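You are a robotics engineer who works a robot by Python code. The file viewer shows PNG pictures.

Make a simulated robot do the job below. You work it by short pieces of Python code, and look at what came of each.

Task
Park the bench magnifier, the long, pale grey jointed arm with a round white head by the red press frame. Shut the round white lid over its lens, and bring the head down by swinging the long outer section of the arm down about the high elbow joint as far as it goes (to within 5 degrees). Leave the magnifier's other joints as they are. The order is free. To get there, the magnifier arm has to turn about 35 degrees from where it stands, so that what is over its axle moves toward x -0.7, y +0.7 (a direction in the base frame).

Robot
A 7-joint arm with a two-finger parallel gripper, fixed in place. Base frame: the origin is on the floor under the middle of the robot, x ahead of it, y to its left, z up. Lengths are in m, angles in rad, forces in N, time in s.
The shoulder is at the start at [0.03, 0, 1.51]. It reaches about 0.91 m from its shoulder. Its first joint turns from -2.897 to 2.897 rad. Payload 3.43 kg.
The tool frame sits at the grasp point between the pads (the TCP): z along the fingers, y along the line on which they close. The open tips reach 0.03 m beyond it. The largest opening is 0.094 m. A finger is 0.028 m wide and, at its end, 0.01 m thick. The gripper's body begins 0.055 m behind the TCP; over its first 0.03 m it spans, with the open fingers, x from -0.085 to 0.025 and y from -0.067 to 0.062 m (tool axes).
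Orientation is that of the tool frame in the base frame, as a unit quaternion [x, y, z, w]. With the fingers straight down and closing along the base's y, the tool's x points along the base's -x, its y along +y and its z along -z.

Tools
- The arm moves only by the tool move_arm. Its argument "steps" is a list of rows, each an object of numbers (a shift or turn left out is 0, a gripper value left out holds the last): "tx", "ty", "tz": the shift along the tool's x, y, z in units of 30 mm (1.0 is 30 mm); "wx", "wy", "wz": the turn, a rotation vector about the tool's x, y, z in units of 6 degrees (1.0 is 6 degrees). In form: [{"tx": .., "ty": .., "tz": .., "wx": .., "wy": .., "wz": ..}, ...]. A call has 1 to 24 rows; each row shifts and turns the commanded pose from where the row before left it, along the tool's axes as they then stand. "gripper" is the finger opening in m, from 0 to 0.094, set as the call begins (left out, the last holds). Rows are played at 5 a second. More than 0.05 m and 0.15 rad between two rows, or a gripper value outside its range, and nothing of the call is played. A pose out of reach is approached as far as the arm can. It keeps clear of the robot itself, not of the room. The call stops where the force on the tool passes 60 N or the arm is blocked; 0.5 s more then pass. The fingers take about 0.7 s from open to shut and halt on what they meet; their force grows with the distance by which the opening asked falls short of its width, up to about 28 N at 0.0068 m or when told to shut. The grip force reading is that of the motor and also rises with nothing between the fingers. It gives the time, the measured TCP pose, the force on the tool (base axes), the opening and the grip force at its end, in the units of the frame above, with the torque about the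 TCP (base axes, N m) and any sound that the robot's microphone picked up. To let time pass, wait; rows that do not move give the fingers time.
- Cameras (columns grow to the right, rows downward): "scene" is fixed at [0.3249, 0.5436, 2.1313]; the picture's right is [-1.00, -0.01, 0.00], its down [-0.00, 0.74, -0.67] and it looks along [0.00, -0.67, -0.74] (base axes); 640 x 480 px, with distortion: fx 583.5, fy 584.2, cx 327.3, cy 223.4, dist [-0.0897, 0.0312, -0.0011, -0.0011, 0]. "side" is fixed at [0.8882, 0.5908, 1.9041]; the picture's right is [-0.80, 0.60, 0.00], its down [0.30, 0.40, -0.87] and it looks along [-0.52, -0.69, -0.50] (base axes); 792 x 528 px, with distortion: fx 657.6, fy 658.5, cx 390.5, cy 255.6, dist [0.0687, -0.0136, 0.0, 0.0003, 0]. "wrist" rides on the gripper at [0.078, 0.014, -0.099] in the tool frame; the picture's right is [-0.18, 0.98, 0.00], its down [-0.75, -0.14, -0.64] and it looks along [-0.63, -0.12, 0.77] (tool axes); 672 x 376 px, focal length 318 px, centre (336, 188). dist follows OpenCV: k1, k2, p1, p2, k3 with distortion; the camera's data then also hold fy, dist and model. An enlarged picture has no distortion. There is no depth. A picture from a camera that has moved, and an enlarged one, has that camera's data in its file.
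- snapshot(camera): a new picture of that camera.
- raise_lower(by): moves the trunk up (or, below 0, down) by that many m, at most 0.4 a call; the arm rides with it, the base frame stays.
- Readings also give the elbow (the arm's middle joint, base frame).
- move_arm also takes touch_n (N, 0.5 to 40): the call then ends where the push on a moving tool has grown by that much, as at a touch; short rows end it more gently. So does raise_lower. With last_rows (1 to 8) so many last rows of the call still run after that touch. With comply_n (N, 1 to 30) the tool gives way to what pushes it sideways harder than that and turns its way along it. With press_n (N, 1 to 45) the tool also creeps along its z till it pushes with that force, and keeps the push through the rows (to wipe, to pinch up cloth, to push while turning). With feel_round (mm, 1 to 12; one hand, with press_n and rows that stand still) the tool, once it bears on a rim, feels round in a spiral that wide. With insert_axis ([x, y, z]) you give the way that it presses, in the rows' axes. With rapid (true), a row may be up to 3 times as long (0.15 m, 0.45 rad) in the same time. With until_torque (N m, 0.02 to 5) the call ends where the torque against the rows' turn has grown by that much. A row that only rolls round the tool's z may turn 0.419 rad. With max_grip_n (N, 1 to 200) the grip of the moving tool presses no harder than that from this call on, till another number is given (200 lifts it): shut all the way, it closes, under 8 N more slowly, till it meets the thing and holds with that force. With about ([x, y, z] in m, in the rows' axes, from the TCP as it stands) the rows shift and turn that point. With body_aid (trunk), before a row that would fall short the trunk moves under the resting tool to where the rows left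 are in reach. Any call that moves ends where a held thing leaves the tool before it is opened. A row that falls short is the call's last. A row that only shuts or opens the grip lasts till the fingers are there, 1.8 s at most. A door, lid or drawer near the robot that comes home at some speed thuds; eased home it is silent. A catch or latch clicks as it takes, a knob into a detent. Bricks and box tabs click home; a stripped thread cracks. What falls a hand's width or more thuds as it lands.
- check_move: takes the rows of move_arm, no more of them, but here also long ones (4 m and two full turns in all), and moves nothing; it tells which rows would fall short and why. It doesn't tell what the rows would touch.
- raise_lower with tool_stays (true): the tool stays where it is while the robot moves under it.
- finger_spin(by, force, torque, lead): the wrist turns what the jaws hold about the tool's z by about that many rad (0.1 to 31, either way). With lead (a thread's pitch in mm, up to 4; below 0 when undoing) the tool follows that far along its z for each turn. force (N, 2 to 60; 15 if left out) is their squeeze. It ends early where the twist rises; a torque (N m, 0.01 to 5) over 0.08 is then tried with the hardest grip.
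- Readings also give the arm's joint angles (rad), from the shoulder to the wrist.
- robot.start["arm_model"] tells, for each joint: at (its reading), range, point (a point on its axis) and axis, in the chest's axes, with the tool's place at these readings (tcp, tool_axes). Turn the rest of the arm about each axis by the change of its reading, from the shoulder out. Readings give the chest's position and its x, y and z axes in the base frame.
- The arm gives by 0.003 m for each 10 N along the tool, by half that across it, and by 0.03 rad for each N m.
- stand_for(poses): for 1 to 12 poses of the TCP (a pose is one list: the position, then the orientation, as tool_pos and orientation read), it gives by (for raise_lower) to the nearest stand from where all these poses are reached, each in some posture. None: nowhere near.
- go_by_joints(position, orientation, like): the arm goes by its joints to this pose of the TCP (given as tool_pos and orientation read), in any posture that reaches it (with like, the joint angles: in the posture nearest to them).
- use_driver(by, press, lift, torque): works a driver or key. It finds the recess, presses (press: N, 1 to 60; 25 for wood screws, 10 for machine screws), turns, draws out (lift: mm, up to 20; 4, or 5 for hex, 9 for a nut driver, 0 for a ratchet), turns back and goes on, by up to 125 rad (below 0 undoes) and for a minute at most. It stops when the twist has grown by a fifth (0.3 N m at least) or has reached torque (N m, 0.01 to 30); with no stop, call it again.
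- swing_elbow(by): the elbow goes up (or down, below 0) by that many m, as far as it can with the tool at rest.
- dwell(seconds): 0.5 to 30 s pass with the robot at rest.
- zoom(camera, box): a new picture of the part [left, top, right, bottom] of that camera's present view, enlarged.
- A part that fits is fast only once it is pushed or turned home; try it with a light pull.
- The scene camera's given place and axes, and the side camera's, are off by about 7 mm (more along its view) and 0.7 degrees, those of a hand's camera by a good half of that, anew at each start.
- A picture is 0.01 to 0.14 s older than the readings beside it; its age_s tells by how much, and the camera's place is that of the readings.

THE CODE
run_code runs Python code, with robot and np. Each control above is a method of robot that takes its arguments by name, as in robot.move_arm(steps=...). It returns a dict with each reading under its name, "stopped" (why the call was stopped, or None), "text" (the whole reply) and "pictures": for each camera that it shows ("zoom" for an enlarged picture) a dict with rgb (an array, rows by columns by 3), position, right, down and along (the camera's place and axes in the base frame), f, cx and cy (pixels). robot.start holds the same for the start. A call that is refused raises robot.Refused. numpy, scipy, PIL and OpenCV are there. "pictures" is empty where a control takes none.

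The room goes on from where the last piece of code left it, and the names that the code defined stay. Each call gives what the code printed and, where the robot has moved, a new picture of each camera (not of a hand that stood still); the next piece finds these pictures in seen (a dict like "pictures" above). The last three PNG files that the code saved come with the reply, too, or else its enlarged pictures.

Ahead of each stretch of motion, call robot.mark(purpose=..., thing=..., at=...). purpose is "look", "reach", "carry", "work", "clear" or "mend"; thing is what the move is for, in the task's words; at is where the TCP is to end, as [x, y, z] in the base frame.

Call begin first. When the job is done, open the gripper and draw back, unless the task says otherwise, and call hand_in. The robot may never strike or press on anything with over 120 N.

Request:
begin()

```text
The code runs in /workdir/runs/start0.
time_s: 0.0
tool_pos: [0.3808, 0.0785, 1.665]
orientation: [-0.001, 1.0, 0.0, -0.001]
wrist_force: [-0.3, 0.1, 0.3]
moment: [0.0, -0.01, -0.02]
finger_gap: 0.094
gripper_force: 0.0
joint angles: [-0.293, -0.045, -0.07, 1.745, -0.003, 1.442, 0.223]
elbow: [0.0503, 0.003, 1.8769]
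trunk travel left (down, up): [-0.52, 0.07]
chest position: [-0.0005, 0.0002, 1.5096]
chest axes: [[1.0, 0.0, -0.0001], [0.0, 1.0, 0.0], [0.0001, 0.0, 1.0]]
at 0 s; pictures: scene, wrist, side
```

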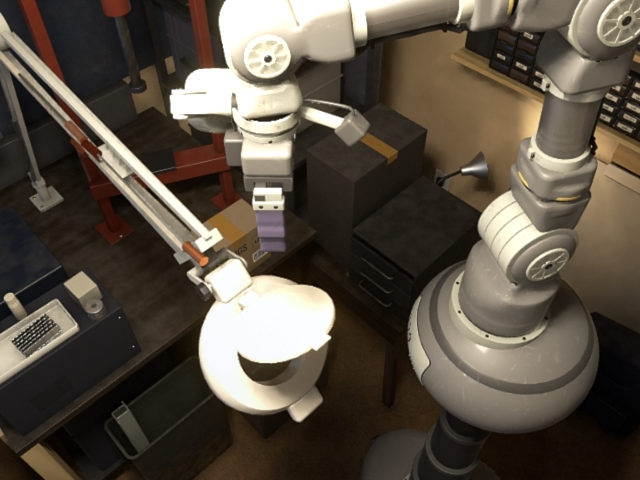

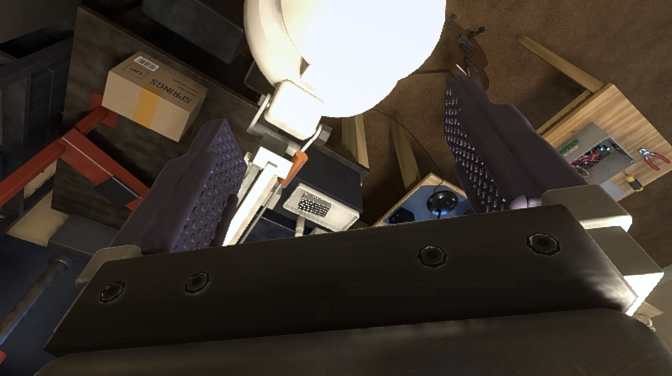

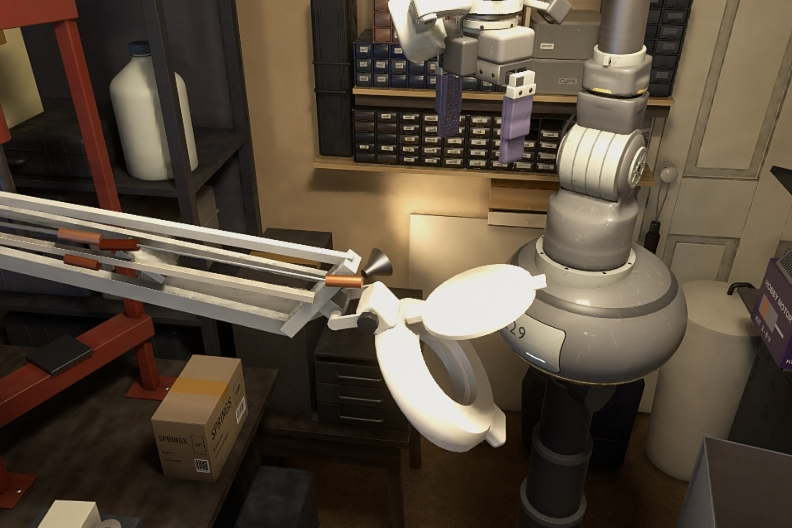

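```python
import numpy as np, cv2
from PIL import Image
print(robot.start.keys())
print(robot.start['arm_model'])
for k,v in robot.start['pictures'].items():
    print(k,{a:b for a,b in v.items() if a!='rgb'}, v['rgb'].shape)
Z={}
def zoom(cam,box,name):
    r=robot.zoom(camera=cam,box=box)
    p=r['pictures']['zoom']
    Z[name]=p
    Image.fromarray(p['rgb']).save(name+'.png')
    print(name,{a:b for a,b in p.items() if a!='rgb'}, p['rgb'].shape)
    return p
zoom('scene',[160,210,400,440],'sc_head');
zoom('side',[290,220,590,470],'sd_head');
zoom('scene',[0,0,260,320],'sc_arm');
```

```text
dict_keys(['stopped', 'text', 'time_s', 'tool_pos', 'orientation', 'wrist_force', 'moment', 'finger_gap', 'gripper_force', 'joint angles', 'elbow', 'trunk travel left (down, up)', 'chest position', 'chest axes', 'pictures', 'arm_model'])
{'at': [-0.29287, -0.04608, -0.07051, 1.74515, -0.00332, 1.44234, 0.22288], 'range': [[-2.86234, 2.86234], [-1.46608, 2.05949], [-2.56563, 2.56563], [0.03491, 2.56563], [-2.86234, 2.86234], [-2.00713, 2.00713], [-3.00197, 3.00197]], 'point': [[0.0298, 0.0, -0.1654], [0.0298, 0.0, 0.0002], [0.025, -0.0015, 0.1093], [0.0503, 0.0034, 0.3656], [0.159, 0.0279, 0.389], [0.38, 0.078, 0.3598], [0.38, 0.078, 0.2898]], 'axis': [[0.0001, 0.0, -1.0], [-0.2887, 0.9574, 0.0], [-0.0442, -0.0133, 0.9989], [-0.2206, 0.9753, 0.0032], [0.9673, 0.2192, -0.1279], [-0.2211, 0.9753, -0.0001], [0.0002, -0.0001, -1.0]], 'slides': [False, False, False, False, False, False, False], 'tcp': [0.38, 0.078, 0.1548], 'tool_axes': [[-1.0, 0.0, -0.0002], [0.0, 1.0, -0.0001], [0.0002, -0.0001, -1.0]]}
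scene {'position': array([0.3249, 0.5436, 2.1313]), 'right': array([-1.   , -0.005,  0.   ]), 'down': array([-0.0037,  0.7399, -0.6728]), 'along': array([ 0.0034, -0.6727, -0.7399]), 'f': 583.5, 'cx': 327.3, 'cy': 223.4, 'fy': 584.2, 'dist': array([-0.0897,  0.0312, -0.0011, -0.0011,  0.    ]), 'model': 'radial', 'age_s': 0.102} (480, 640, 3)
wrist {'position': array([0.3032, 0.0924, 1.7652]), 'right': array([1.846e-01, 9.828e-01, 7.000e-04]), 'down': array([ 0.7532, -0.1419,  0.6422]), 'along': array([ 0.6313, -0.1181, -0.7665]), 'f': 318.0, 'cx': 336.0, 'cy': 188.0, 'age_s': 0.11} (376, 672, 3)
side {'position': array([0.8882, 0.5908, 1.9041]), 'right': array([-0.8009,  0.5988,  0.    ]), 'down': array([ 0.3002,  0.4015, -0.8653]), 'along': array([-0.5182, -0.693 , -0.5013]), 'f': 657.6, 'cx': 390.5, 'cy': 255.6, 'fy': 658.5, 'dist': array([ 0.0687, -0.0136,  0.    ,  0.0003,  0.    ]), 'model': 'radial', 'age_s': 0.091} (528, 792, 3)
sc_head {'position': array([0.3249, 0.5436, 2.1313]), 'right': array([-1.   , -0.005,  0.   ]), 'down': array([-0.0037,  0.7399, -0.6728]), 'along': array([ 0.0034, -0.6727, -0.7399]), 'f': 1196.3, 'cx': 418.9, 'cy': 27.4, 'age_s': 0.102} (480, 640, 3)
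sd_head {'position': array([0.8882, 0.5908, 1.9041]), 'right': array([-0.8009,  0.5988,  0.    ]), 'down': array([ 0.3002,  0.4015, -0.8653]), 'along': array([-0.5182, -0.693 , -0.5013]), 'f': 1388.4, 'cx': 292.6, 'cy': 74.9, 'age_s': 0.091} (524, 792, 3)
sc_arm {'position': array([0.3249, 0.5436, 2.1313]), 'right': array([-1.   , -0.005,  0.   ]), 'down': array([-0.0037,  0.7399, -0.6728]), 'along': array([ 0.0034, -0.6727, -0.7399]), 'f': 848.0, 'cx': 519.5, 'cy': 335.3, 'age_s': 0.102} (480, 640, 3)
at 0 s; pictures: sc_head.png, sd_head.png, sc_arm.png
```

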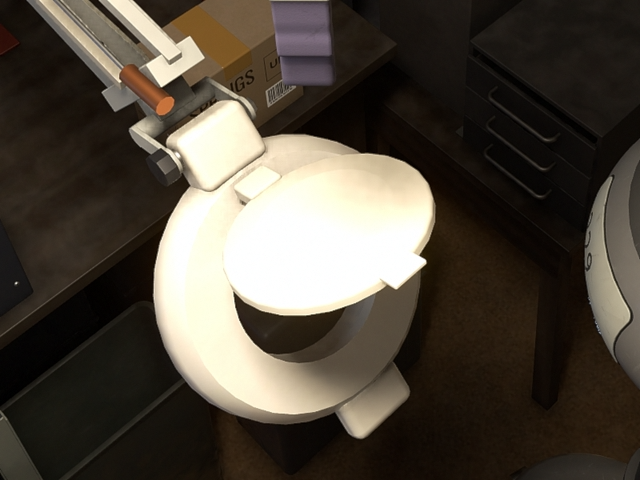

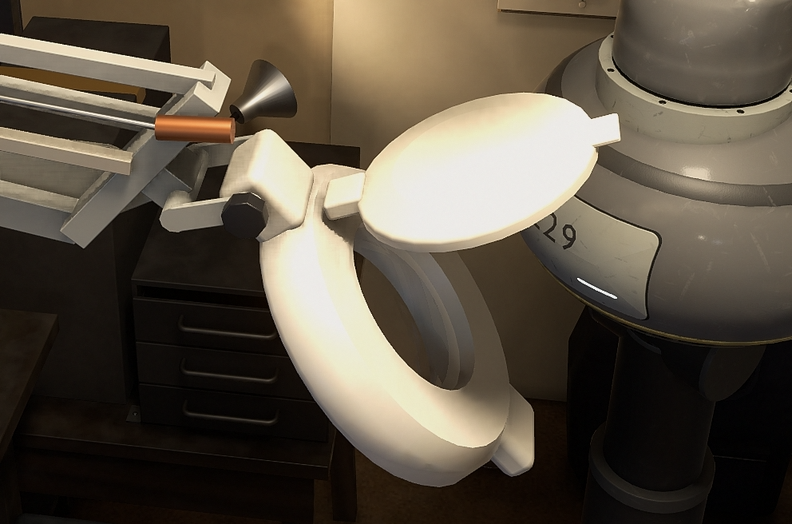

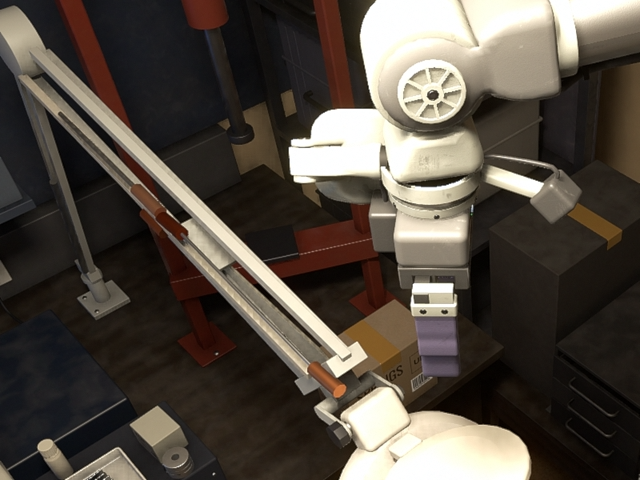

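```python
zoom('scene',[0,0,120,110],'sc_elbow');
zoom('side',[0,170,260,340],'sd_arm');
zoom('side',[240,220,420,360],'sd_wrist');
```

```text
sc_elbow {'position': array([0.3249, 0.5436, 2.1313]), 'right': array([-1.   , -0.005,  0.   ]), 'down': array([-0.0037,  0.7399, -0.6728]), 'along': array([ 0.0034, -0.6727, -0.7399]), 'f': 2412.0, 'cx': 1453.7, 'cy': 954.0, 'age_s': 0.102} (480, 640, 3)
sd_arm {'position': array([0.8882, 0.5908, 1.9041]), 'right': array([-0.8009,  0.5988,  0.    ]), 'down': array([ 0.3002,  0.4015, -0.8653]), 'along': array([-0.5182, -0.693 , -0.5013]), 'f': 2036.3, 'cx': 1189.3, 'cy': 263.7, 'age_s': 0.091} (524, 792, 3)
sd_wrist {'position': array([0.8882, 0.5908, 1.9041]), 'right': array([-0.8009,  0.5988,  0.    ]), 'down': array([ 0.3002,  0.4015, -0.8653]), 'along': array([-0.5182, -0.693 , -0.5013]), 'f': 2467.8, 'cx': 621.9, 'cy': 133.2, 'age_s': 0.091} (524, 792, 3)
at 0 s; pictures: sc_elbow.png, sd_arm.png, sd_wrist.png
```

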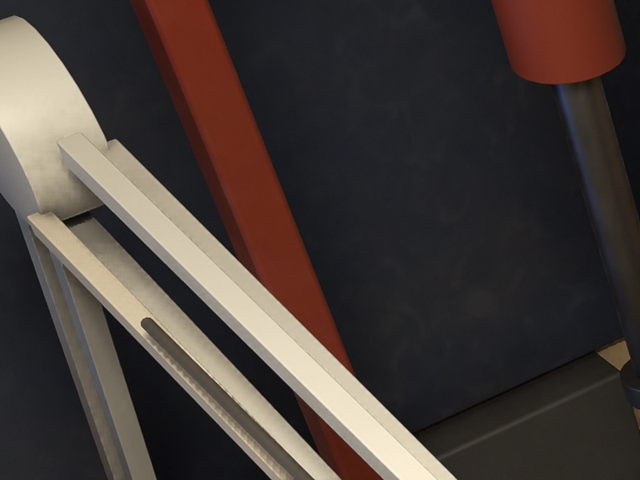

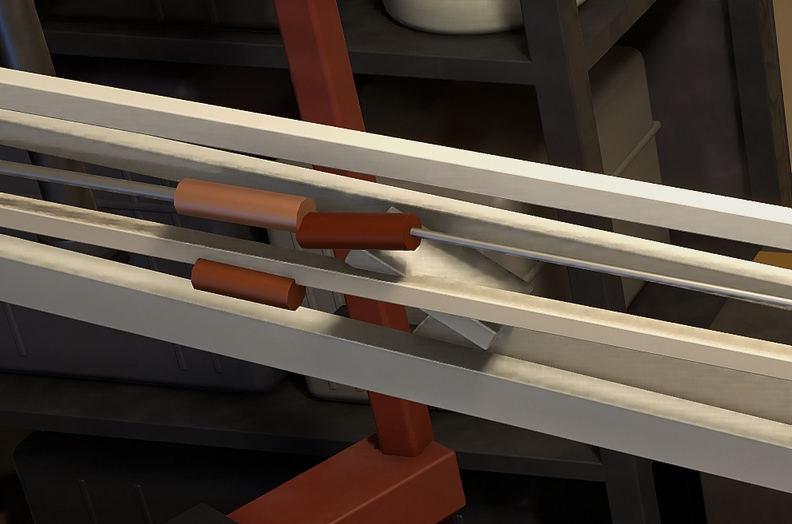

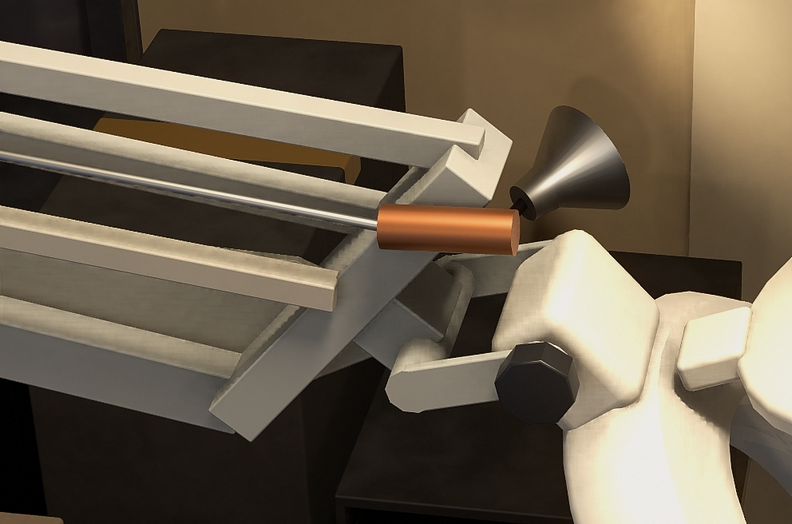

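```python
zoom('scene',[150,200,280,310],'sc_wrist');
zoom('wrist',[200,0,460,260],'wr_a');
zoom('scene',[40,100,170,210],'sc_mid');
```

```text
sc_wrist {'position': array([0.3249, 0.5436, 2.1313]), 'right': array([-1.   , -0.005,  0.   ]), 'down': array([-0.0037,  0.7399, -0.6728]), 'along': array([ 0.0034, -0.6727, -0.7399]), 'f': 2524.7, 'cx': 809.3, 'cy': 101.7, 'age_s': 0.102} (480, 640, 3)
wr_a {'position': array([0.3032, 0.0924, 1.7652]), 'right': array([1.846e-01, 9.828e-01, 7.000e-04]), 'down': array([ 0.7532, -0.1419,  0.6422]), 'along': array([ 0.6313, -0.1181, -0.7665]), 'f': 459.9, 'cx': 344.7, 'cy': 271.9, 'age_s': 0.11} (376, 672, 3)
sc_mid {'position': array([0.3249, 0.5436, 2.1313]), 'right': array([-1.   , -0.005,  0.   ]), 'down': array([-0.0037,  0.7399, -0.6728]), 'along': array([ 0.0034, -0.6727, -0.7399]), 'f': 2490.6, 'cx': 1284.5, 'cy': 537.1, 'age_s': 0.102} (480, 640, 3)
at 0 s; pictures: sc_wrist.png, wr_a.png, sc_mid.png
```

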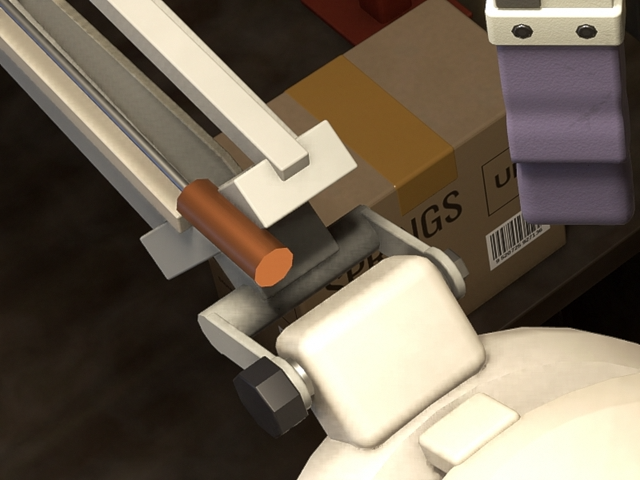

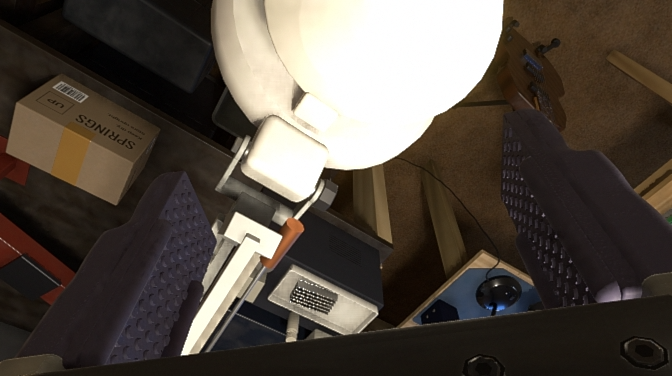

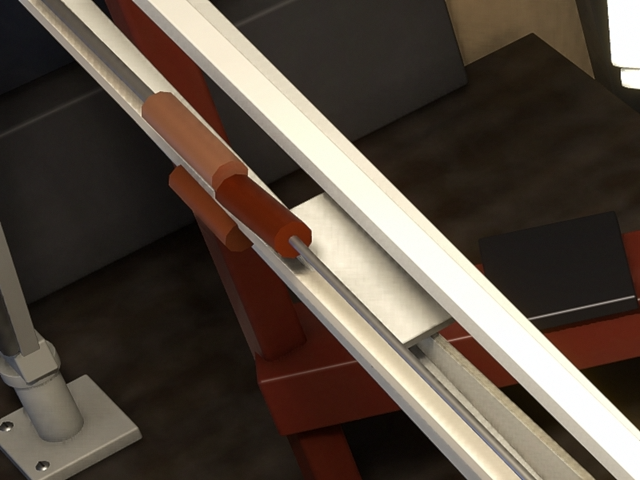

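```python
np.set_printoptions(precision=4,suppress=True)
for k,v in robot.start['pictures'].items(): Z[k]=v
def ray(p,u,v):
    if isinstance(p,str): p=Z[p]
    if 'dist' in p:
        K=np.array([[p['f'],0,p['cx']],[0,p.get('fy',p['f']),p['cy']],[0,0,1]])
        x,y=cv2.undistortPoints(np.array([[[u,v]]],float),K,np.array(p['dist']))[0,0]
    else:
        x=(u-p['cx'])/p['f']; y=(v-p['cy'])/p['f']
    d=p['right']*x+p['down']*y+p['along']
    return np.array(p['position']),d/np.linalg.norm(d)
def proj(p,X):
    if isinstance(p,str): p=Z[p]
    X=np.atleast_2d(X)-p['position']
    c=np.stack([X@p['right'],X@p['down'],X@p['along']],1)
    if 'dist' in p:
        K=np.array([[p['f'],0,p['cx']],[0,p.get('fy',p['f']),p['cy']],[0,0,1]])
        return cv2.projectPoints(c,np.zeros(3),np.zeros(3),K,np.array(p['dist']))[0][:,0]
    return np.stack([c[:,0]/c[:,2]*p['f']+p['cx'],c[:,1]/c[:,2]*p['f']+p['cy']],1)
def tri(*obs):
    A=np.zeros((3,3));b=np.zeros(3);rs=[]
    for n,u,v in obs:
        o,d=ray(n,u,v);M=np.eye(3)-np.outer(d,d);A+=M;b+=M@o;rs.append((o,M))
    X=np.linalg.solve(A,b)
    return X,[round(float(np.linalg.norm(M@(X-o))),4) for o,M in rs]
pts={
'copper_end':[('sc_wrist',273,267),('sd_wrist',515,231)],
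'topbar_end_near':[('sc_wrist',283,169),('sd_wrist',478,134)],
'knob':[('sc_wrist',256,404),('sd_wrist',533,392)],
'tab_far':[('sc_head',426,261),('sd_head',617,114)],
'tab_near':[('sc_head',396,288),('sd_head',621,141)],
'plate_top_near_front':[('sc_wrist',264,227),('sd_wrist',486,205)],
'plate_top_far_front':[('sc_wrist',356,163),('sd_wrist',512,141)],
'plate_top_far_back':[('sc_wrist',326,121),('sd_wrist',470,108)],
'darkred_end':[('sc_mid',294,240),('sd_arm',414,232)],
'orange_end':[('sc_mid',230,178),('sd_arm',307,213)],
'low_end':[('sc_mid',238,240),('sd_arm',297,294)],
'hingeblk_near_back':[('sc_wrist',420,437),('sd_wrist',680,364)],
'hingeblk_far_back':[('sc_wrist',481,394),('sd_wrist',688,322)],
'handle_near':[('sc_head',358,438),('sd_head',518,475)],
}
P={}
for k,o in pts.items():
    P[k],e=tri(*o);print(k,P[k],e, proj('wr_a',P[k]))
```

```text
copper_end [0.506  0.0197 1.4704] [0.0012, 0.0012] [[301.3189 238.6648]]
topbar_end_near [ 0.5029 -0.0043  1.4941] [0.0002, 0.0002] [[266.9211 258.6203]]
knob [0.5159 0.0422 1.423 ] [0.0016, 0.0016] [[332.8714 212.0322]]
tab_far [0.322  0.149  1.4775] [0.0016, 0.0016] [[464.7137 -91.9861]]
tab_near [0.3404 0.168  1.4761] [0.0022, 0.0022] [[502.3994 -56.0575]]
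plate_top_near_front [0.5097 0.0079 1.4764] [0.0016, 0.0016] [[287.3546 249.101 ]]
plate_top_far_front [ 0.4817 -0.0178  1.4792] [0.0019, 0.0019] [[243.923  227.1136]]
plate_top_far_back [ 0.4917 -0.0273  1.4908] [0.0013, 0.0013] [[233.4684 248.8228]]
darkred_end [ 0.7077 -0.1803  1.5001] [0.0016, 0.0016] [[163.3501 434.1795]]
orange_end [ 0.7398 -0.2113  1.5055] [0.0012, 0.0012] [[148.2638 456.7038]]
low_end [ 0.7502 -0.2178  1.4677] [0.0014, 0.0014] [[157.5559 431.407 ]]
hingeblk_near_back [0.4601 0.0496 1.4147] [0.0015, 0.0015] [[328.2433 147.4406]]
hingeblk_far_back [0.4412 0.0303 1.4134] [0.0012, 0.0012] [[299.4722 128.9385]]
handle_near [0.3746 0.1508 1.2178] [0.0009, 0.0009] [[415.2133 -35.6155]]
at 0 s; pictures: none, as the robot has not moved
```

```python
zoom('scene',[220,170,330,270],'sc_fing');
zoom('side',[410,50,570,180],'sd_fing');
zoom('wrist',[230,60,370,200],'wr_b');
```

```text
sc_fing {'position': array([0.3249, 0.5436, 2.1313]), 'right': array([-1.   , -0.005,  0.   ]), 'down': array([-0.0037,  0.7399, -0.6728]), 'along': array([ 0.0034, -0.6727, -0.7399]), 'f': 2795.0, 'cx': 571.3, 'cy': 256.0, 'age_s': 0.102} (480, 640, 3)
sd_fing {'position': array([0.8882, 0.5908, 1.9041]), 'right': array([-0.8009,  0.5988,  0.    ]), 'down': array([ 0.3002,  0.4015, -0.8653]), 'along': array([-0.5182, -0.693 , -0.5013]), 'f': 2671.2, 'cx': -5.8, 'cy': 828.5, 'age_s': 0.091} (524, 792, 3)
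wr_b {'position': array([0.3032, 0.0924, 1.7652]), 'right': array([0.1846, 0.9828, 0.0007]), 'down': array([ 0.7532, -0.1419,  0.6422]), 'along': array([ 0.6313, -0.1181, -0.7665]), 'f': 854.0, 'cx': 432.7, 'cy': 343.8, 'age_s': 0.11} (376, 672, 3)
at 0 s; pictures: sc_fing.png, sd_fing.png, wr_b.png
```

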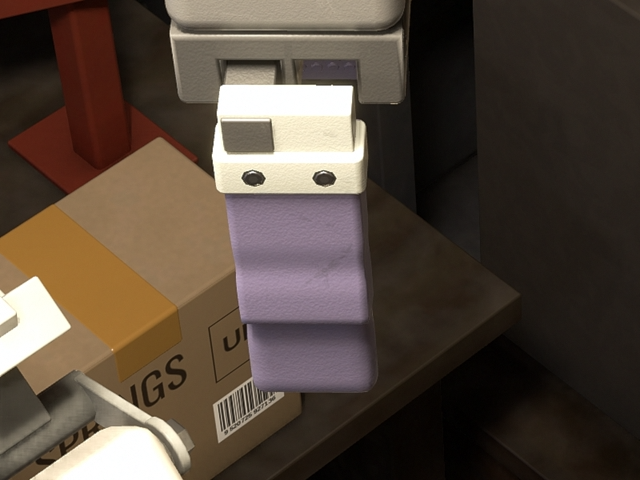

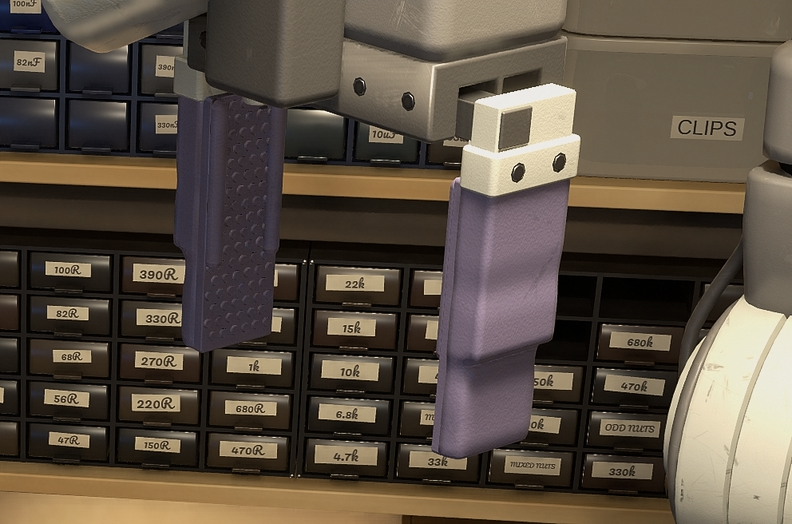

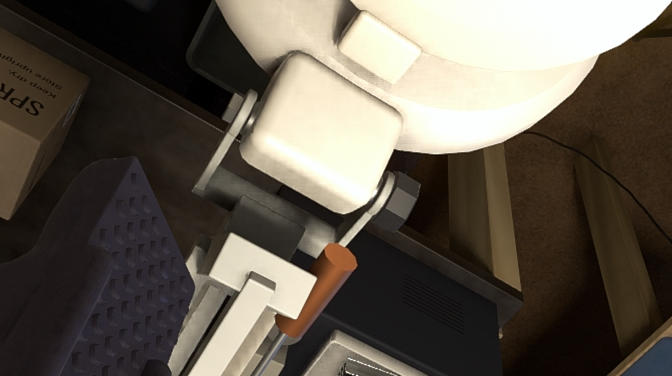

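```python
zoom('side',[390,245,560,360],'sd_lid');
zoom('scene',[225,270,345,370],'sc_lid');
zoom('side',[360,320,530,460],'sd_ring');
```

```text
sd_lid {'position': array([0.8882, 0.5908, 1.9041]), 'right': array([-0.8009,  0.5988,  0.    ]), 'down': array([ 0.3002,  0.4015, -0.8653]), 'along': array([-0.5182, -0.693 , -0.5013]), 'f': 3005.4, 'cx': 11.5, 'cy': 48.1, 'age_s': 0.091} (524, 792, 3)
sc_lid {'position': array([0.3249, 0.5436, 2.1313]), 'right': array([-1.   , -0.005,  0.   ]), 'down': array([-0.0037,  0.7399, -0.6728]), 'along': array([ 0.0034, -0.6727, -0.7399]), 'f': 2767.8, 'cx': 522.1, 'cy': -221.0, 'age_s': 0.102} (480, 640, 3)
sd_ring {'position': array([0.8882, 0.5908, 1.9041]), 'right': array([-0.8009,  0.5988,  0.    ]), 'down': array([ 0.3002,  0.4015, -0.8653]), 'along': array([-0.5182, -0.693 , -0.5013]), 'f': 2482.4, 'cx': 191.1, 'cy': -242.1, 'age_s': 0.091} (524, 792, 3)
at 0 s; pictures: sd_lid.png, sc_lid.png, sd_ring.png
```

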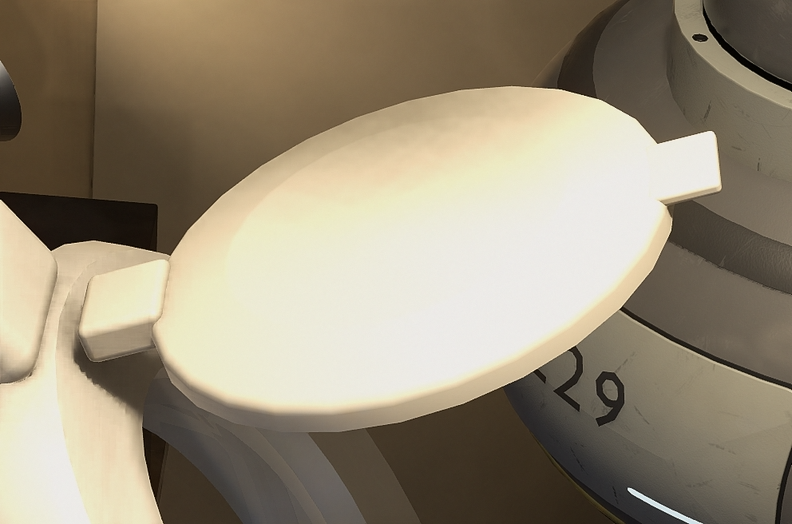

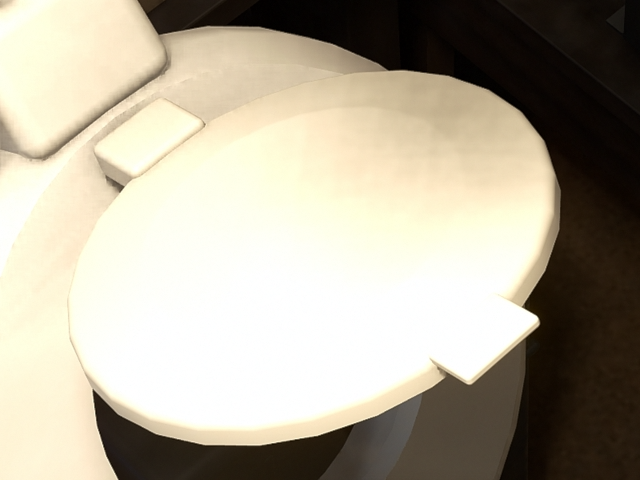

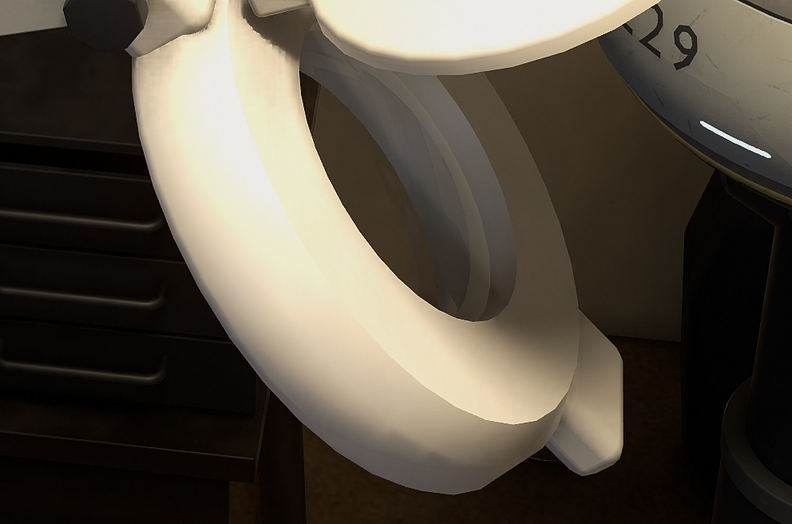

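```python
from scipy.spatial.transform import Rotation as R
from scipy.optimize import least_squares
T0=np.array(robot.start['tool_pos']);R0=R.from_quat(robot.start['orientation'])
def tp(x,y,z): return T0+R0.apply([x,y,z])
known=[(tp(0,0.057,0.03),'sc_fing',315,391),
 (tp(-0.014,0.047,0.03),'sd_fing',432,449),(tp(-0.014,0.057,0.03),'sd_fing',453,460),(tp(0.014,0.057,0.03),'sd_fing',527,440),
 (tp(-0.014,-0.057,0.03),'sd_fing',182,344),(tp(-0.014,-0.047,0.03),'sd_fing',201,352),(tp(0.014,-0.047,0.03),'sd_fing',270,336)]
for X,n,u,v in known: print(n,proj(n,X),u,v)
print(proj('wrist',[tp(0.014,-0.047,0.03),tp(-0.014,-0.047,0.03),tp(0.014,0.047,0.03),tp(-0.014,0.047,0.03)]))
print(proj('wr_b',[tp(0.014,-0.047,0.03),tp(-0.014,-0.047,0.03)]))
pts={
'copper_end':[('sc_wrist',273,267),('sd_wrist',515,231),('wr_b',340,257)],
'topbar_end_near':[('sc_wrist',283,169),('sd_wrist',478,134),('wr_b',273,290)],
'knob':[('sc_wrist',256,404),('sd_wrist',533,392)],
'tab_far':[('sc_lid',540,320),('sd_lid',714,131)],
'tab_near':[('sc_lid',469,382),('sd_lid',721,186)],
'plate_top_near_front':[('sc_wrist',264,227),('sd_wrist',486,205),('wr_b',317,277)],
'plate_top_far_front':[('sc_wrist',356,163),('sd_wrist',512,141),('wr_b',230,233)],
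'plate_top_far_back':[('sc_wrist',326,121),('sd_wrist',470,108),('wr_b',209,276)],
'darkred_end':[('sc_mid',294,240),('sd_arm',414,232)],
'orange_end':[('sc_mid',230,178),('sd_arm',307,213)],
'low_end':[('sc_mid',238,240),('sd_arm',297,294)],
'hingeblk_near_back':[('sc_lid',95,149),('sd_lid',82,332),('wr_b',396,84)],
'hingeblk_far_back':[('sc_lid',161,98),('sd_lid',92,278),('wr_b',339,48)],
'handle_near':[('sc_head',358,438),('sd_head',518,475)],
'screwA':[('sc_fing',253,178),('sd_fing',518,172)],
'screwB':[('sc_fing',324,178),('sd_fing',560,162)],
}
camof=lambda n:{'sc':0,'sd':1,'wr':2,'si':1}[n[:2]]
names=list(pts)
X0=np.array([tri(*pts[k])[0] for k in names])
def corr(p,c):
    q=dict(p);r=R.from_rotvec(c[3:])
    q['position']=p['position']+c[:3]
    for a in('right','down','along'): q[a]=r.apply(p[a])
    return q
def res(x):
    C=x[:18].reshape(3,6);X=x[18:].reshape(-1,3);r=[]
    for i,s in enumerate([1,1,.55]):
        r+=list(C[i,:3]/(0.005*s))+list(C[i,3:]/(np.radians(.45)*s))
    for k,Xi in zip(names,X):
        for n,u,v in pts[k]:
            r+=list((proj(corr(Z[n],C[camof(n)]),Xi)[0]-[u,v])/2.0)
    for Xi,n,u,v in known:
        r+=list((proj(corr(Z[n],C[camof(n)]),Xi)[0]-[u,v])/4.0)
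    return np.array(r)
s=least_squares(res,np.r_[np.zeros(18),X0.ravel()])
C=s.x[:18].reshape(3,6);print(C,s.cost)
P=dict(zip(names,s.x[18:].reshape(-1,3)))
for k in names: print(k,P[k])
```

```text
sc_fing [[337.5505 394.2456]] 315 391
sd_fing [[431.2763 446.0649]] 432 449
sd_fing [[458.2696 457.4818]] 453 460
sd_fing [[531.911  433.5398]] 527 440
sd_fing [[178.754 339.26 ]] 182 344
sd_fing [[201.0054 348.6713]] 201 352
sd_fing [[272.6738 328.8961]] 270 336
[[231.7806 129.6025]
 [253.0546 176.4726]
 [439.2297  93.2449]
 [438.1407 147.7296]]
[[152.8153 186.9715]
 [209.9471 312.8428]]
[[-0.0012  0.002   0.0037  0.002   0.0045 -0.0054]
 [ 0.0008  0.002  -0.0002 -0.      0.0039  0.0016]
 [ 0.0046 -0.0013 -0.0006 -0.002  -0.0034  0.0008]] 12.639034231377634
copper_end [0.5013 0.0151 1.4658]
topbar_end_near [ 0.4978 -0.0097  1.489 ]
knob [0.5111 0.0381 1.418 ]
tab_far [0.3157 0.147  1.4748]
tab_near [0.3347 0.1663 1.4744]
plate_top_near_front [0.5051 0.004  1.4723]
plate_top_far_front [ 0.4765 -0.0231  1.4745]
plate_top_far_back [ 0.4868 -0.0329  1.4863]
darkred_end [ 0.7051 -0.1893  1.4936]
orange_end [ 0.7376 -0.2213  1.4985]
low_end [ 0.748  -0.2279  1.4601]
hingeblk_near_back [0.4549 0.0466 1.4094]
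hingeblk_far_back [0.4356 0.0264 1.4088]
handle_near [0.3679 0.1488 1.2121]
screwA [0.3881 0.1413 1.7128]
screwB [0.3733 0.1415 1.7129]
at 0 s; pictures: none, as the robot has not moved
```

```python
def cc(n,p=None): return corr(Z[n] if p is None else p,C[camof(n)])
D=np.array([-1,1,0])/2**.5;N=np.array([1,1,0])/2**.5;UP=np.array([0,0,1.])
def swz(X): X=np.asarray(X);return np.stack([X@D,X@N,X@UP],-1)
def W(s,w,z): return s*D+w*N+z*UP
def onw(n,u,v,w):
    o,d=ray(cc(n),u,v);t=(w-o@N)/(d@N);return swz(o+t*d)
for k in names: print(k,swz(P[k]))
W0=0.3405
print('topbar start near',onw('sc_elbow',58,141,W0+.005),'far',onw('sc_elbow',79,132,W0-.005))
print('topbar end',onw('sc_wrist',283,169,W0+.005),onw('sc_wrist',308,154,W0-.005), 'bottom',onw('sc_wrist',285,180,W0+.005),onw('sd_wrist',477,158,W0+.005))
print('topbar side',onw('sd_arm',0,68,W0-.005),onw('sd_arm',0,84,W0+.005),onw('sd_arm',0,107,W0+.005),onw('sd_arm',791,209,W0-.005),onw('sd_arm',791,223,W0+.005),onw('sd_arm',791,249,W0+.005))
print('base',onw('sc_mid',60,425,W0))
for u,v in [(20,15),(50,45),(80,85),(105,135)]: print('elbow far rim',onw('sc_elbow',u,v,W0-.02))
for u,v in [(0,118),(20,155),(35,195)]: print('elbow near rim',onw('sc_elbow',u,v,W0+.02))
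print('side bar start',onw('sc_elbow',28,216,W0+.025))
# ring fit
inner={'sd_ring':[(301,80),(305,120),(322,170),(352,225),(390,273),(430,307),(473,321),(497,316),(511,296),(517,265),(511,215),(493,165),(462,112)],
 'sc_head':[(234,300),(240,325),(257,346),(275,354),(297,352),(320,340),(338,320)]}
outer={'sd_ring':[(232,70),(245,130),(280,210),(330,290),(385,358),(440,400),(485,421),(515,424),(542,419),(565,400),(578,360),(578,310),(565,245),(540,175),(510,115)],
 'sc_head':[(200,345),(222,385),(250,406),(280,414),(310,412),(345,401),(385,370),(408,333)]}
def ringres(x):
    s,z,a,ri,ro,dh=x
    c=W(s,W0,z);nn=np.sin(a)*D+np.cos(a)*UP;r=[]
    for dd,rad,h in((inner,ri,0),(outer,ro,dh)):
        for n,l in dd.items():
            for u,v in l:
                o,d=ray(cc(n),u,v);c2=c+h*nn;t=((c2-o)@nn)/(d@nn);r.append(np.linalg.norm(o+t*d-c2)-rad)
    return np.array(r)
rs=least_squares(ringres,[-.22,1.33,.9,.06,.1,0]);print(rs.x,np.degrees(rs.x[2]),np.abs(rs.fun).max())
lidpts={'sd_lid':[(172,258),(215,205),(280,157),(350,122),(430,97),(510,87),(570,92),(620,110),(650,138),(664,215),(640,260),(580,315),(500,362),(420,395),(330,412),(260,410),(195,388),(165,355)],
'sc_lid':[(72,285),(90,225),(130,180),(250,98),(320,76),(400,70),(480,87),(530,125),(555,190),(540,250),(400,380),(320,415),(230,431),(150,417),(95,380)]}
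def lidres(x):
    s,z,a,rad=x
    c=W(s,W0,z);nn=np.sin(a)*D+np.cos(a)*UP;r=[]
    for n,l in lidpts.items():
        for u,v in l:
            o,d=ray(cc(n),u,v);t=((c-o)@nn)/(d@nn);r.append(np.linalg.norm(o+t*d-c)-rad)
    return np.array(r)
ls=least_squares(lidres,[-.2,1.44,-.4,.075]);print(ls.x,np.degrees(ls.x[2]),np.abs(ls.fun).max())
print('hinge blk side',[onw('sd_lid',u,v,W0+.014) for u,v in[(80,335),(92,362),(153,350),(155,320)]])
```

```text
copper_end [-0.3438  0.3652  1.4658]
topbar_end_near [-0.3589  0.3451  1.489 ]
knob [-0.3344  0.3883  1.418 ]
tab_far [-0.1192  0.3272  1.4748]
tab_near [-0.1191  0.3543  1.4744]
plate_top_near_front [-0.3544  0.36    1.4723]
plate_top_far_front [-0.3533  0.3206  1.4745]
plate_top_far_back [-0.3675  0.321   1.4863]
darkred_end [-0.6325  0.3647  1.4936]
orange_end [-0.6781  0.3651  1.4985]
low_end [-0.6901  0.3678  1.4601]
hingeblk_near_back [-0.2888  0.3546  1.4094]
hingeblk_far_back [-0.2894  0.3267  1.4088]
handle_near [-0.1549  0.3654  1.2121]
screwA [-0.1746  0.3744  1.7128]
screwB [-0.1639  0.364   1.7129]
topbar start near [-1.01    0.3455  1.5646] far [-1.0098  0.3355  1.5652]
topbar end [-0.359   0.3455  1.4875] [-0.3582  0.3355  1.4877] bottom [-0.3593  0.3455  1.4814] [-0.36    0.3455  1.4811]
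topbar side [-0.8246  0.3355  1.5413] [-0.8183  0.3455  1.5388] [-0.8218  0.3455  1.5278] [-0.4792  0.3355  1.501 ] [-0.4761  0.3455  1.5001] [-0.4773  0.3455  1.4877]
base [-1.3527  0.3405  0.8587]
elbow far rim [-1.0829  0.3205  1.5898]
elbow far rim [-1.0549  0.3205  1.5853]
elbow far rim [-1.0347  0.3205  1.5732]
elbow far rim [-1.0301  0.3205  1.5499]
elbow near rim [-1.0261  0.3605  1.5754]
elbow near rim [-1.0217  0.3605  1.5589]
elbow near rim [-1.0292  0.3605  1.5355]
side bar start [-1.038   0.3655  1.5229]
[-0.2324  1.3322  0.8322  0.0601  0.1002  0.0002] 47.68234388159496 0.017069566312884733
[-0.2014  1.44   -0.3782  0.075 ] -21.66982404700073 0.001831535201225934
hinge blk side [array([-0.2894,  0.3545,  1.4081]), array([-0.2859,  0.3545,  1.3991]), array([-0.2686,  0.3545,  1.4051]), array([-0.2683,  0.3545,  1.4155])]
at 0 s; pictures: none, as the robot has not moved
```

```python
inner['sc_head']=[(234,300),(240,325),(257,346),(275,357),(300,363),(325,358),(350,341),(370,312)]
rs=least_squares(ringres,[-.22,1.33,.9,.06,.1,0],loss='soft_l1',f_scale=.001);print(rs.x,np.degrees(rs.x[2]),np.abs(rs.fun).max())
def circ(s,z,a,rad,k=60):
    t=np.linspace(0,2*np.pi,k);e=np.cos(a)*D-np.sin(a)*UP
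    return W(s,W0,z)+rad*(np.outer(np.cos(t),e)+np.outer(np.sin(t),N))
def overlay(n,curves,out,p=None):
    q=cc(n,p);im=q['rgb'].copy()
    for c in curves:
        uv=proj(q,c)
        if len(uv)==1: cv2.circle(im,tuple(int(a) for a in uv[0]),4,(255,0,0),1)
        else: cv2.polylines(im,[uv.round().astype(np.int32)],False,(0,255,0),1)
    Image.fromarray(im).save(out)
cs=[circ(*rs.x[:3],rs.x[3]),circ(*rs.x[:3],rs.x[4]),circ(*ls.x)]
overlay('sc_head',cs,'o1.png');overlay('sd_head',cs,'o2.png')
zoom('scene',[0,0,70,100],'sc_elb2')
```

```text
[-0.231   1.3299  0.8283  0.0613  0.099  -0.0004] 47.45533861089038 0.004169489038620938
sc_elb2 {'position': array([0.3249, 0.5436, 2.1313]), 'right': array([-1.   , -0.005,  0.   ]), 'down': array([-0.0037,  0.7399, -0.6728]), 'along': array([ 0.0034, -0.6727, -0.7399]), 'f': 2659.8, 'cx': 1629.8, 'cy': 1052.0, 'age_s': 0.102} (480, 640, 3)
at 0 s; pictures: o1.png, o2.png, sc_elb2.png
```

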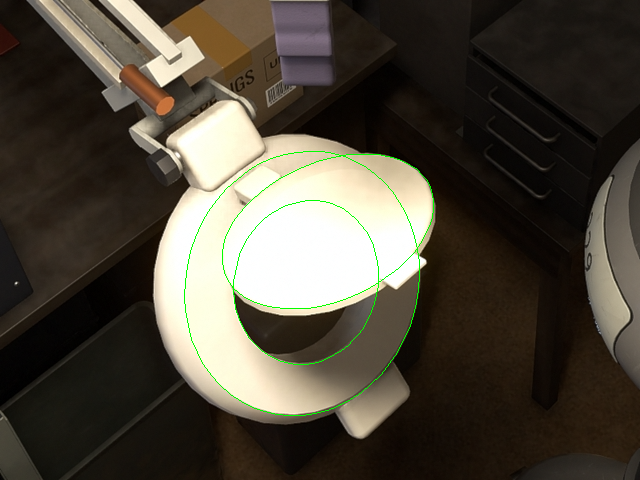

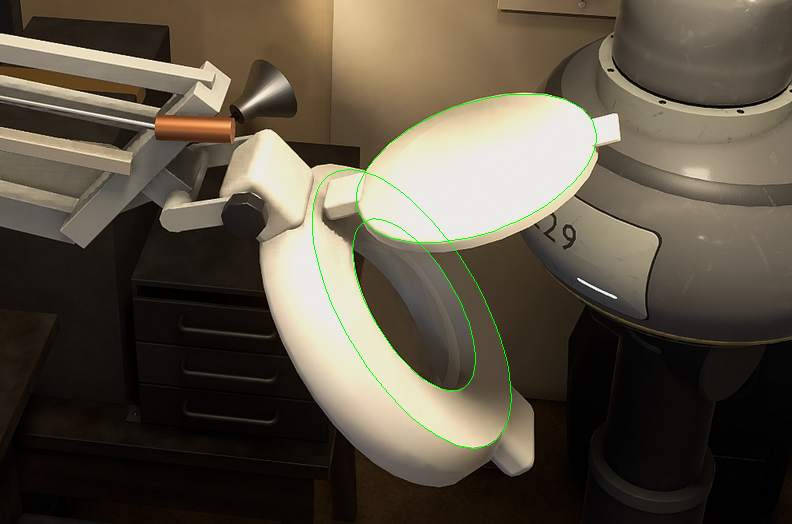

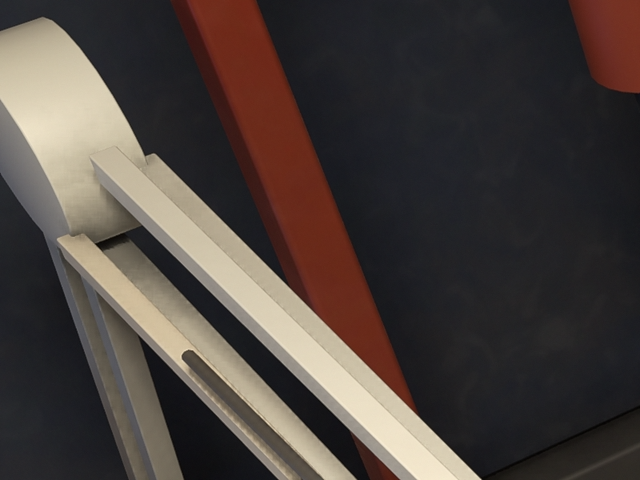

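```python
far=[(48,17),(70,40),(100,78),(125,120),(143,160)];near=[(20,145),(45,185),(65,225)]
def er(x):
    s,z,r,h=x
    return [np.hypot(*(onw('sc_elb2',u,v,W0-h)[[0,2]]-[s,z]))-r for u,v in far]+[np.hypot(*(onw('sc_elb2',u,v,W0+h)[[0,2]]-[s,z]))-r for u,v in near]
e=least_squares(er,[-1.08,1.53,.06,.02]);print('elbow',e.x,e.fun)
def tric(*obs): return tri(*[(cc(n),u,v) for n,u,v in obs])
X,err=tric(('scene',316,233),('side',278,371));print('bench corner',swz(X),err)
def onz(n,u,v,z):
    o,d=ray(cc(n),u,v);return swz(o+(z-o[2])/d[2]*d)
zb=X[2]
print('bench edge',onz('scene',18,447,zb),onz('scene',190,325,zb),onz('wrist',76,6,zb),onz('wrist',365,168,zb))
X,err=tric(('scene',240,198),('side',193,354));print('box corner',swz(X),err)
print('cleaner foot',onz('scene',140,349,zb),'base',onz('scene',45,199,zb))
print('side bars',onw('sd_wrist',335,272,W0+.025),onw('sd_wrist',335,310,W0+.025),onw('sc_wrist',180,232,W0+.025))
print('sidebar tri',[ (swz(a),b) for a,b in [tric(('sc_wrist',180,233),('sd_wrist',333,311))]])
print('plate low',[ (swz(a),b) for a,b in [tric(('sc_wrist',167,279),('sd_wrist',251,441))]])
print('far sidebar',onw('sd_wrist',0,112,W0-.03),onw('sd_wrist',380,190,W0-.03))
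```

```text
elbow [-1.0886  1.5355  0.0526  0.0207] [-0.0003 -0.0004  0.0025  0.0013 -0.0035 -0.0027  0.0012  0.0018]
bench corner [-0.6627 -0.1664  0.8445] [0.001, 0.001]
bench edge [-0.6751  0.7649  0.8445] [-0.6647  0.2873  0.8445] [-0.6681 -0.1711  0.8445] [-0.6579  0.7533  0.8445]
box corner [-0.7896 -0.0061  1.011 ] [0.0011, 0.0011]
cleaner foot [-0.6957  0.4206  0.8445] base [-1.3645  0.3423  0.8445]
side bars [-0.4062  0.3655  1.4437] [-0.4071  0.3655  1.4281] [-0.4079  0.3655  1.4286]
sidebar tri [(array([-0.4079,  0.3656,  1.4278]), [0.0002, 0.0002])]
plate low [(array([-0.4431,  0.3603,  1.3645]), [0.0003, 0.0003])]
far sidebar [-0.5432  0.3105  1.4639] [-0.4034  0.3105  1.4436]
at 0 s; pictures: none, as the robot has not moved
```

```python
from scipy.spatial.transform import Slerp
state=robot.start
def cur(): return np.array(state['tool_pos']),R.from_quat(state['orientation'])
def nrm(a): a=np.radians(a);return np.sin(a)*D+np.cos(a)*UP
def alo(a): a=np.radians(a);return np.cos(a)*D-np.sin(a)*UP
def Rb(b): return R.from_matrix(np.stack([alo(b),N,-nrm(b)],1))
def rows(poses,start=None):
    p,r=start or cur();out=[]
    for q,s in poses:
        t=r.inv().apply(q-p)/.03;w=np.degrees((r.inv()*s).as_rotvec())/6
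        out.append(dict(tx=float(t[0]),ty=float(t[1]),tz=float(t[2]),wx=float(w[0]),wy=float(w[1]),wz=float(w[2])));p,r=q,s
    return out
def go(poses,**k):
    global state
    state=robot.move_arm(steps=rows(poses),**k);print(state['text']);print('swz',swz(state['tool_pos']),'F',swz(state['wrist_force']));return state
H=W(-.287,W0,1.402)
def lidpose(a,L=.135,h=.006):
    b=np.interp(a,[-28,47.5,60],[0,30,35])
    tip=H+L*alo(a)+(h+.014*abs(np.sin(np.radians(a-b))))*nrm(a)
    return tip+.03*nrm(b),Rb(b)
p0,r0=cur();p1,r1=lidpose(-28)
sl=Slerp([0,1],R.concatenate([r0,r1]))
ease=lambda t:t*t*(3-2*t)
n=9
ts=[ease((i+1)/n) for i in range(n)]
ctrl=p1+.06*nrm(-10)
appr=[((1-t)**2*p0+2*t*(1-t)*ctrl+t*t*p1,sl(t)) for t in ts]
arc=[lidpose(a) for a in np.linspace(-23,47.5,14)]
print(p1,arc[-1][0])
print(robot.check_move(steps=rows(appr+arc))['text'])
E=W(-1.088,W0,1.535)
bar_a=np.degrees(np.arctan2(1.565-1.4876,1.01-.359));print(bar_a)
def bartop(s): return W(s,W0,1.4876-(s+.359)*np.tan(np.radians(bar_a)))
G=bartop(-.41)+.012*nrm(bar_a)
def rotE(th): return R.from_rotvec(-N*np.radians(th))
def armpose(th,g=None): 
    g=G if g is None else g
    return E+rotE(th).apply(g-E),Rb(bar_a+th)
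seq=[appr[-1],arc[6],arc[-1],(W(-.19,W0,1.52),Rb(20)),(G+.04*nrm(bar_a),Rb(bar_a))]+[armpose(t) for t in range(0,45,5)]
print(armpose(0)[0],armpose(35)[0])
print(robot.check_move(steps=rows(seq))['text'])
```

```text
[0.3636 0.1179 1.5065] [0.3633 0.1183 1.3353]
every row is in reach
6.780296213440742
[ 0.5297 -0.0481  1.5056] [ 0.6285 -0.147   1.1212]
every row is in reach
at 0 s; pictures: scene, wrist, side
```

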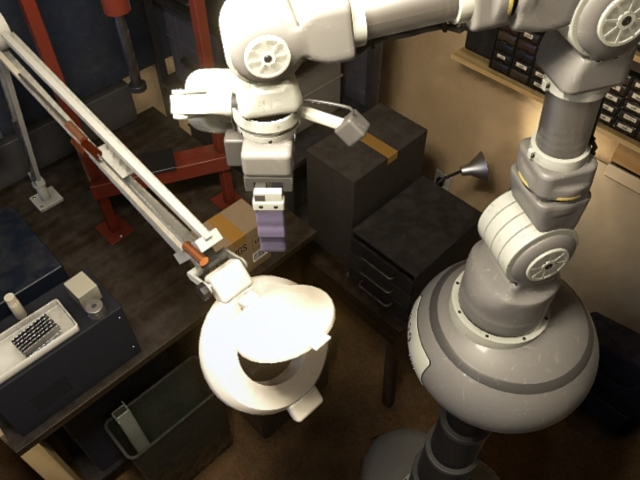

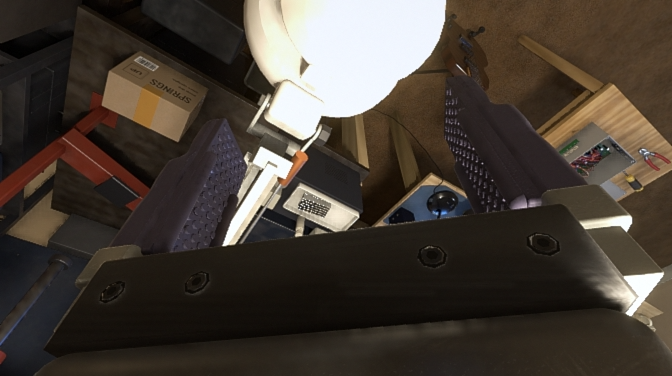

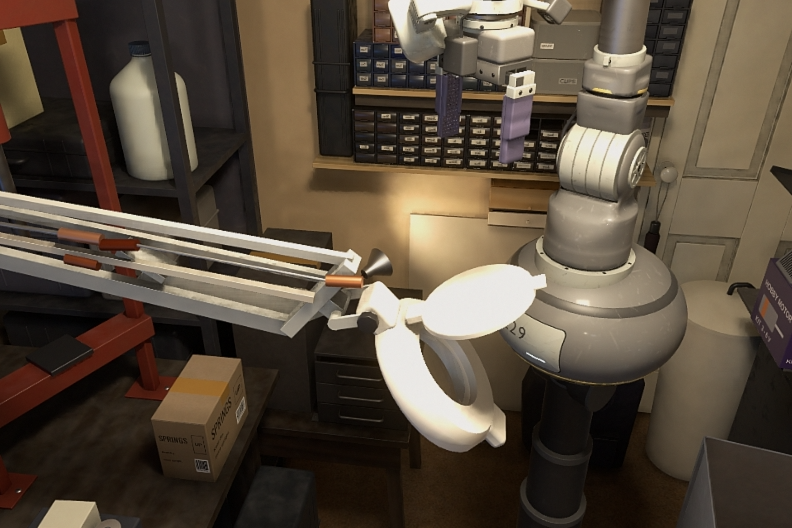

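```python
robot.mark(purpose='reach',thing='round white lid of the magnifier',at=p1.tolist())
go(appr,gripper=0.03);
```

```text
time_s: 2.4
tool_pos: [0.3645, 0.1184, 1.5045]
orientation: [0.383, 0.924, 0.0, 0.0]
wrist_force: [-0.3, 0.5, 0.1]
moment: [-0.03, 0.0, -0.02]
finger_gap: 0.0307
gripper_force: 0.1
joint angles: [-0.339, 0.056, 0.003, 2.122, -0.003, 0.963, 1.129]
elbow: [0.0841, 0.0193, 1.8719]
joints allow a turn about the tool's z of: [1.745, -4.014]
trunk travel left (down, up): [-0.52, 0.07]
chest position: [-0.0006, 0.0002, 1.5096]
chest axes: [[1.0, 0.0, -0.0001], [0.0, 1.0, 0.0], [0.0001, 0.0, 1.0]]
swz [-0.174   0.3415  1.5045] F [0.5657 0.1414 0.1   ]
at 2 s; pictures: scene, wrist, side
```

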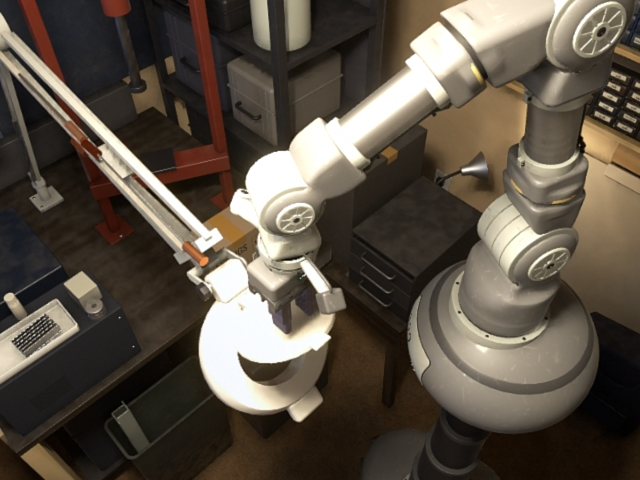

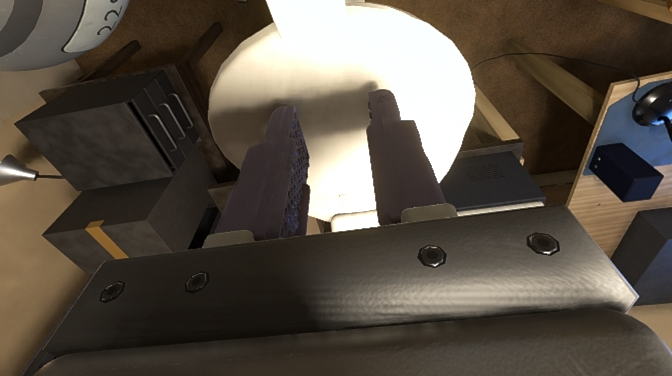

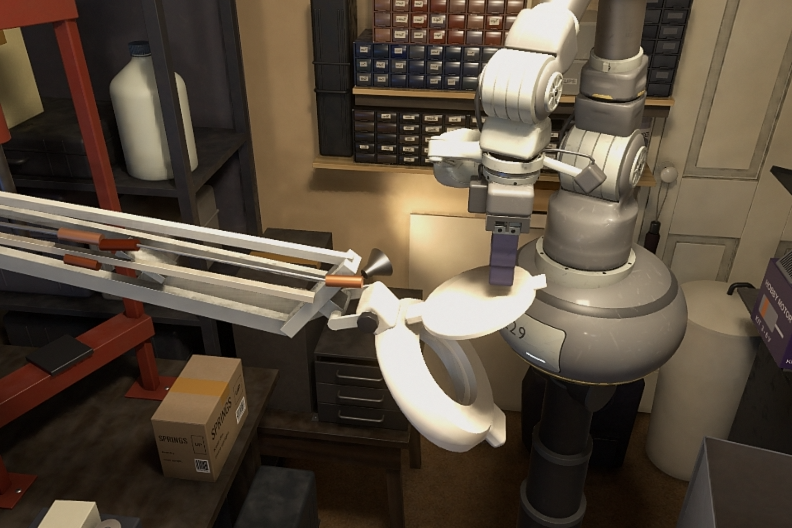

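```python
arc=[lidpose(a) for a in np.linspace(-23,39,14)]
robot.mark(purpose='work',thing='round white lid of the magnifier',at=lidpose(47.5)[0].tolist())
go(arc,touch_n=4);
zoom('side',[290,220,590,470],'sd_head2');
```

```text
time_s: 9.4
tool_pos: [0.3558, 0.1246, 1.3514]
orientation: [0.374, 0.899, -0.088, 0.212]
wrist_force: [-0.1, 0.4, -0.4]
moment: [-0.04, -0.02, 0.0]
finger_gap: 0.0305
gripper_force: 0.1
joint angles: [-0.745, 0.372, -0.129, 2.405, -0.986, 0.496, 2.325]
elbow: [0.1567, 0.1095, 1.8376]
joints allow a turn about the tool's z of: [2.793, -5.585]
trunk travel left (down, up): [-0.52, 0.07]
chest position: [-0.0002, 0.0006, 1.5096]
chest axes: [[1.0, 0.0, -0.0003], [0.0, 1.0, -0.0003], [0.0003, 0.0003, 1.0]]
swz [-0.1635  0.3397  1.3514] F [ 0.3536  0.2121 -0.4   ]
sd_head2 {'position': array([0.8882, 0.5908, 1.9041]), 'right': array([-0.8009,  0.5988,  0.    ]), 'down': array([ 0.3002,  0.4015, -0.8653]), 'along': array([-0.5182, -0.693 , -0.5013]), 'f': 1388.4, 'cx': 292.6, 'cy': 74.9, 'age_s': 0.121} (524, 792, 3)
at 9 s; pictures: scene, wrist, side, sd_head2.png
```

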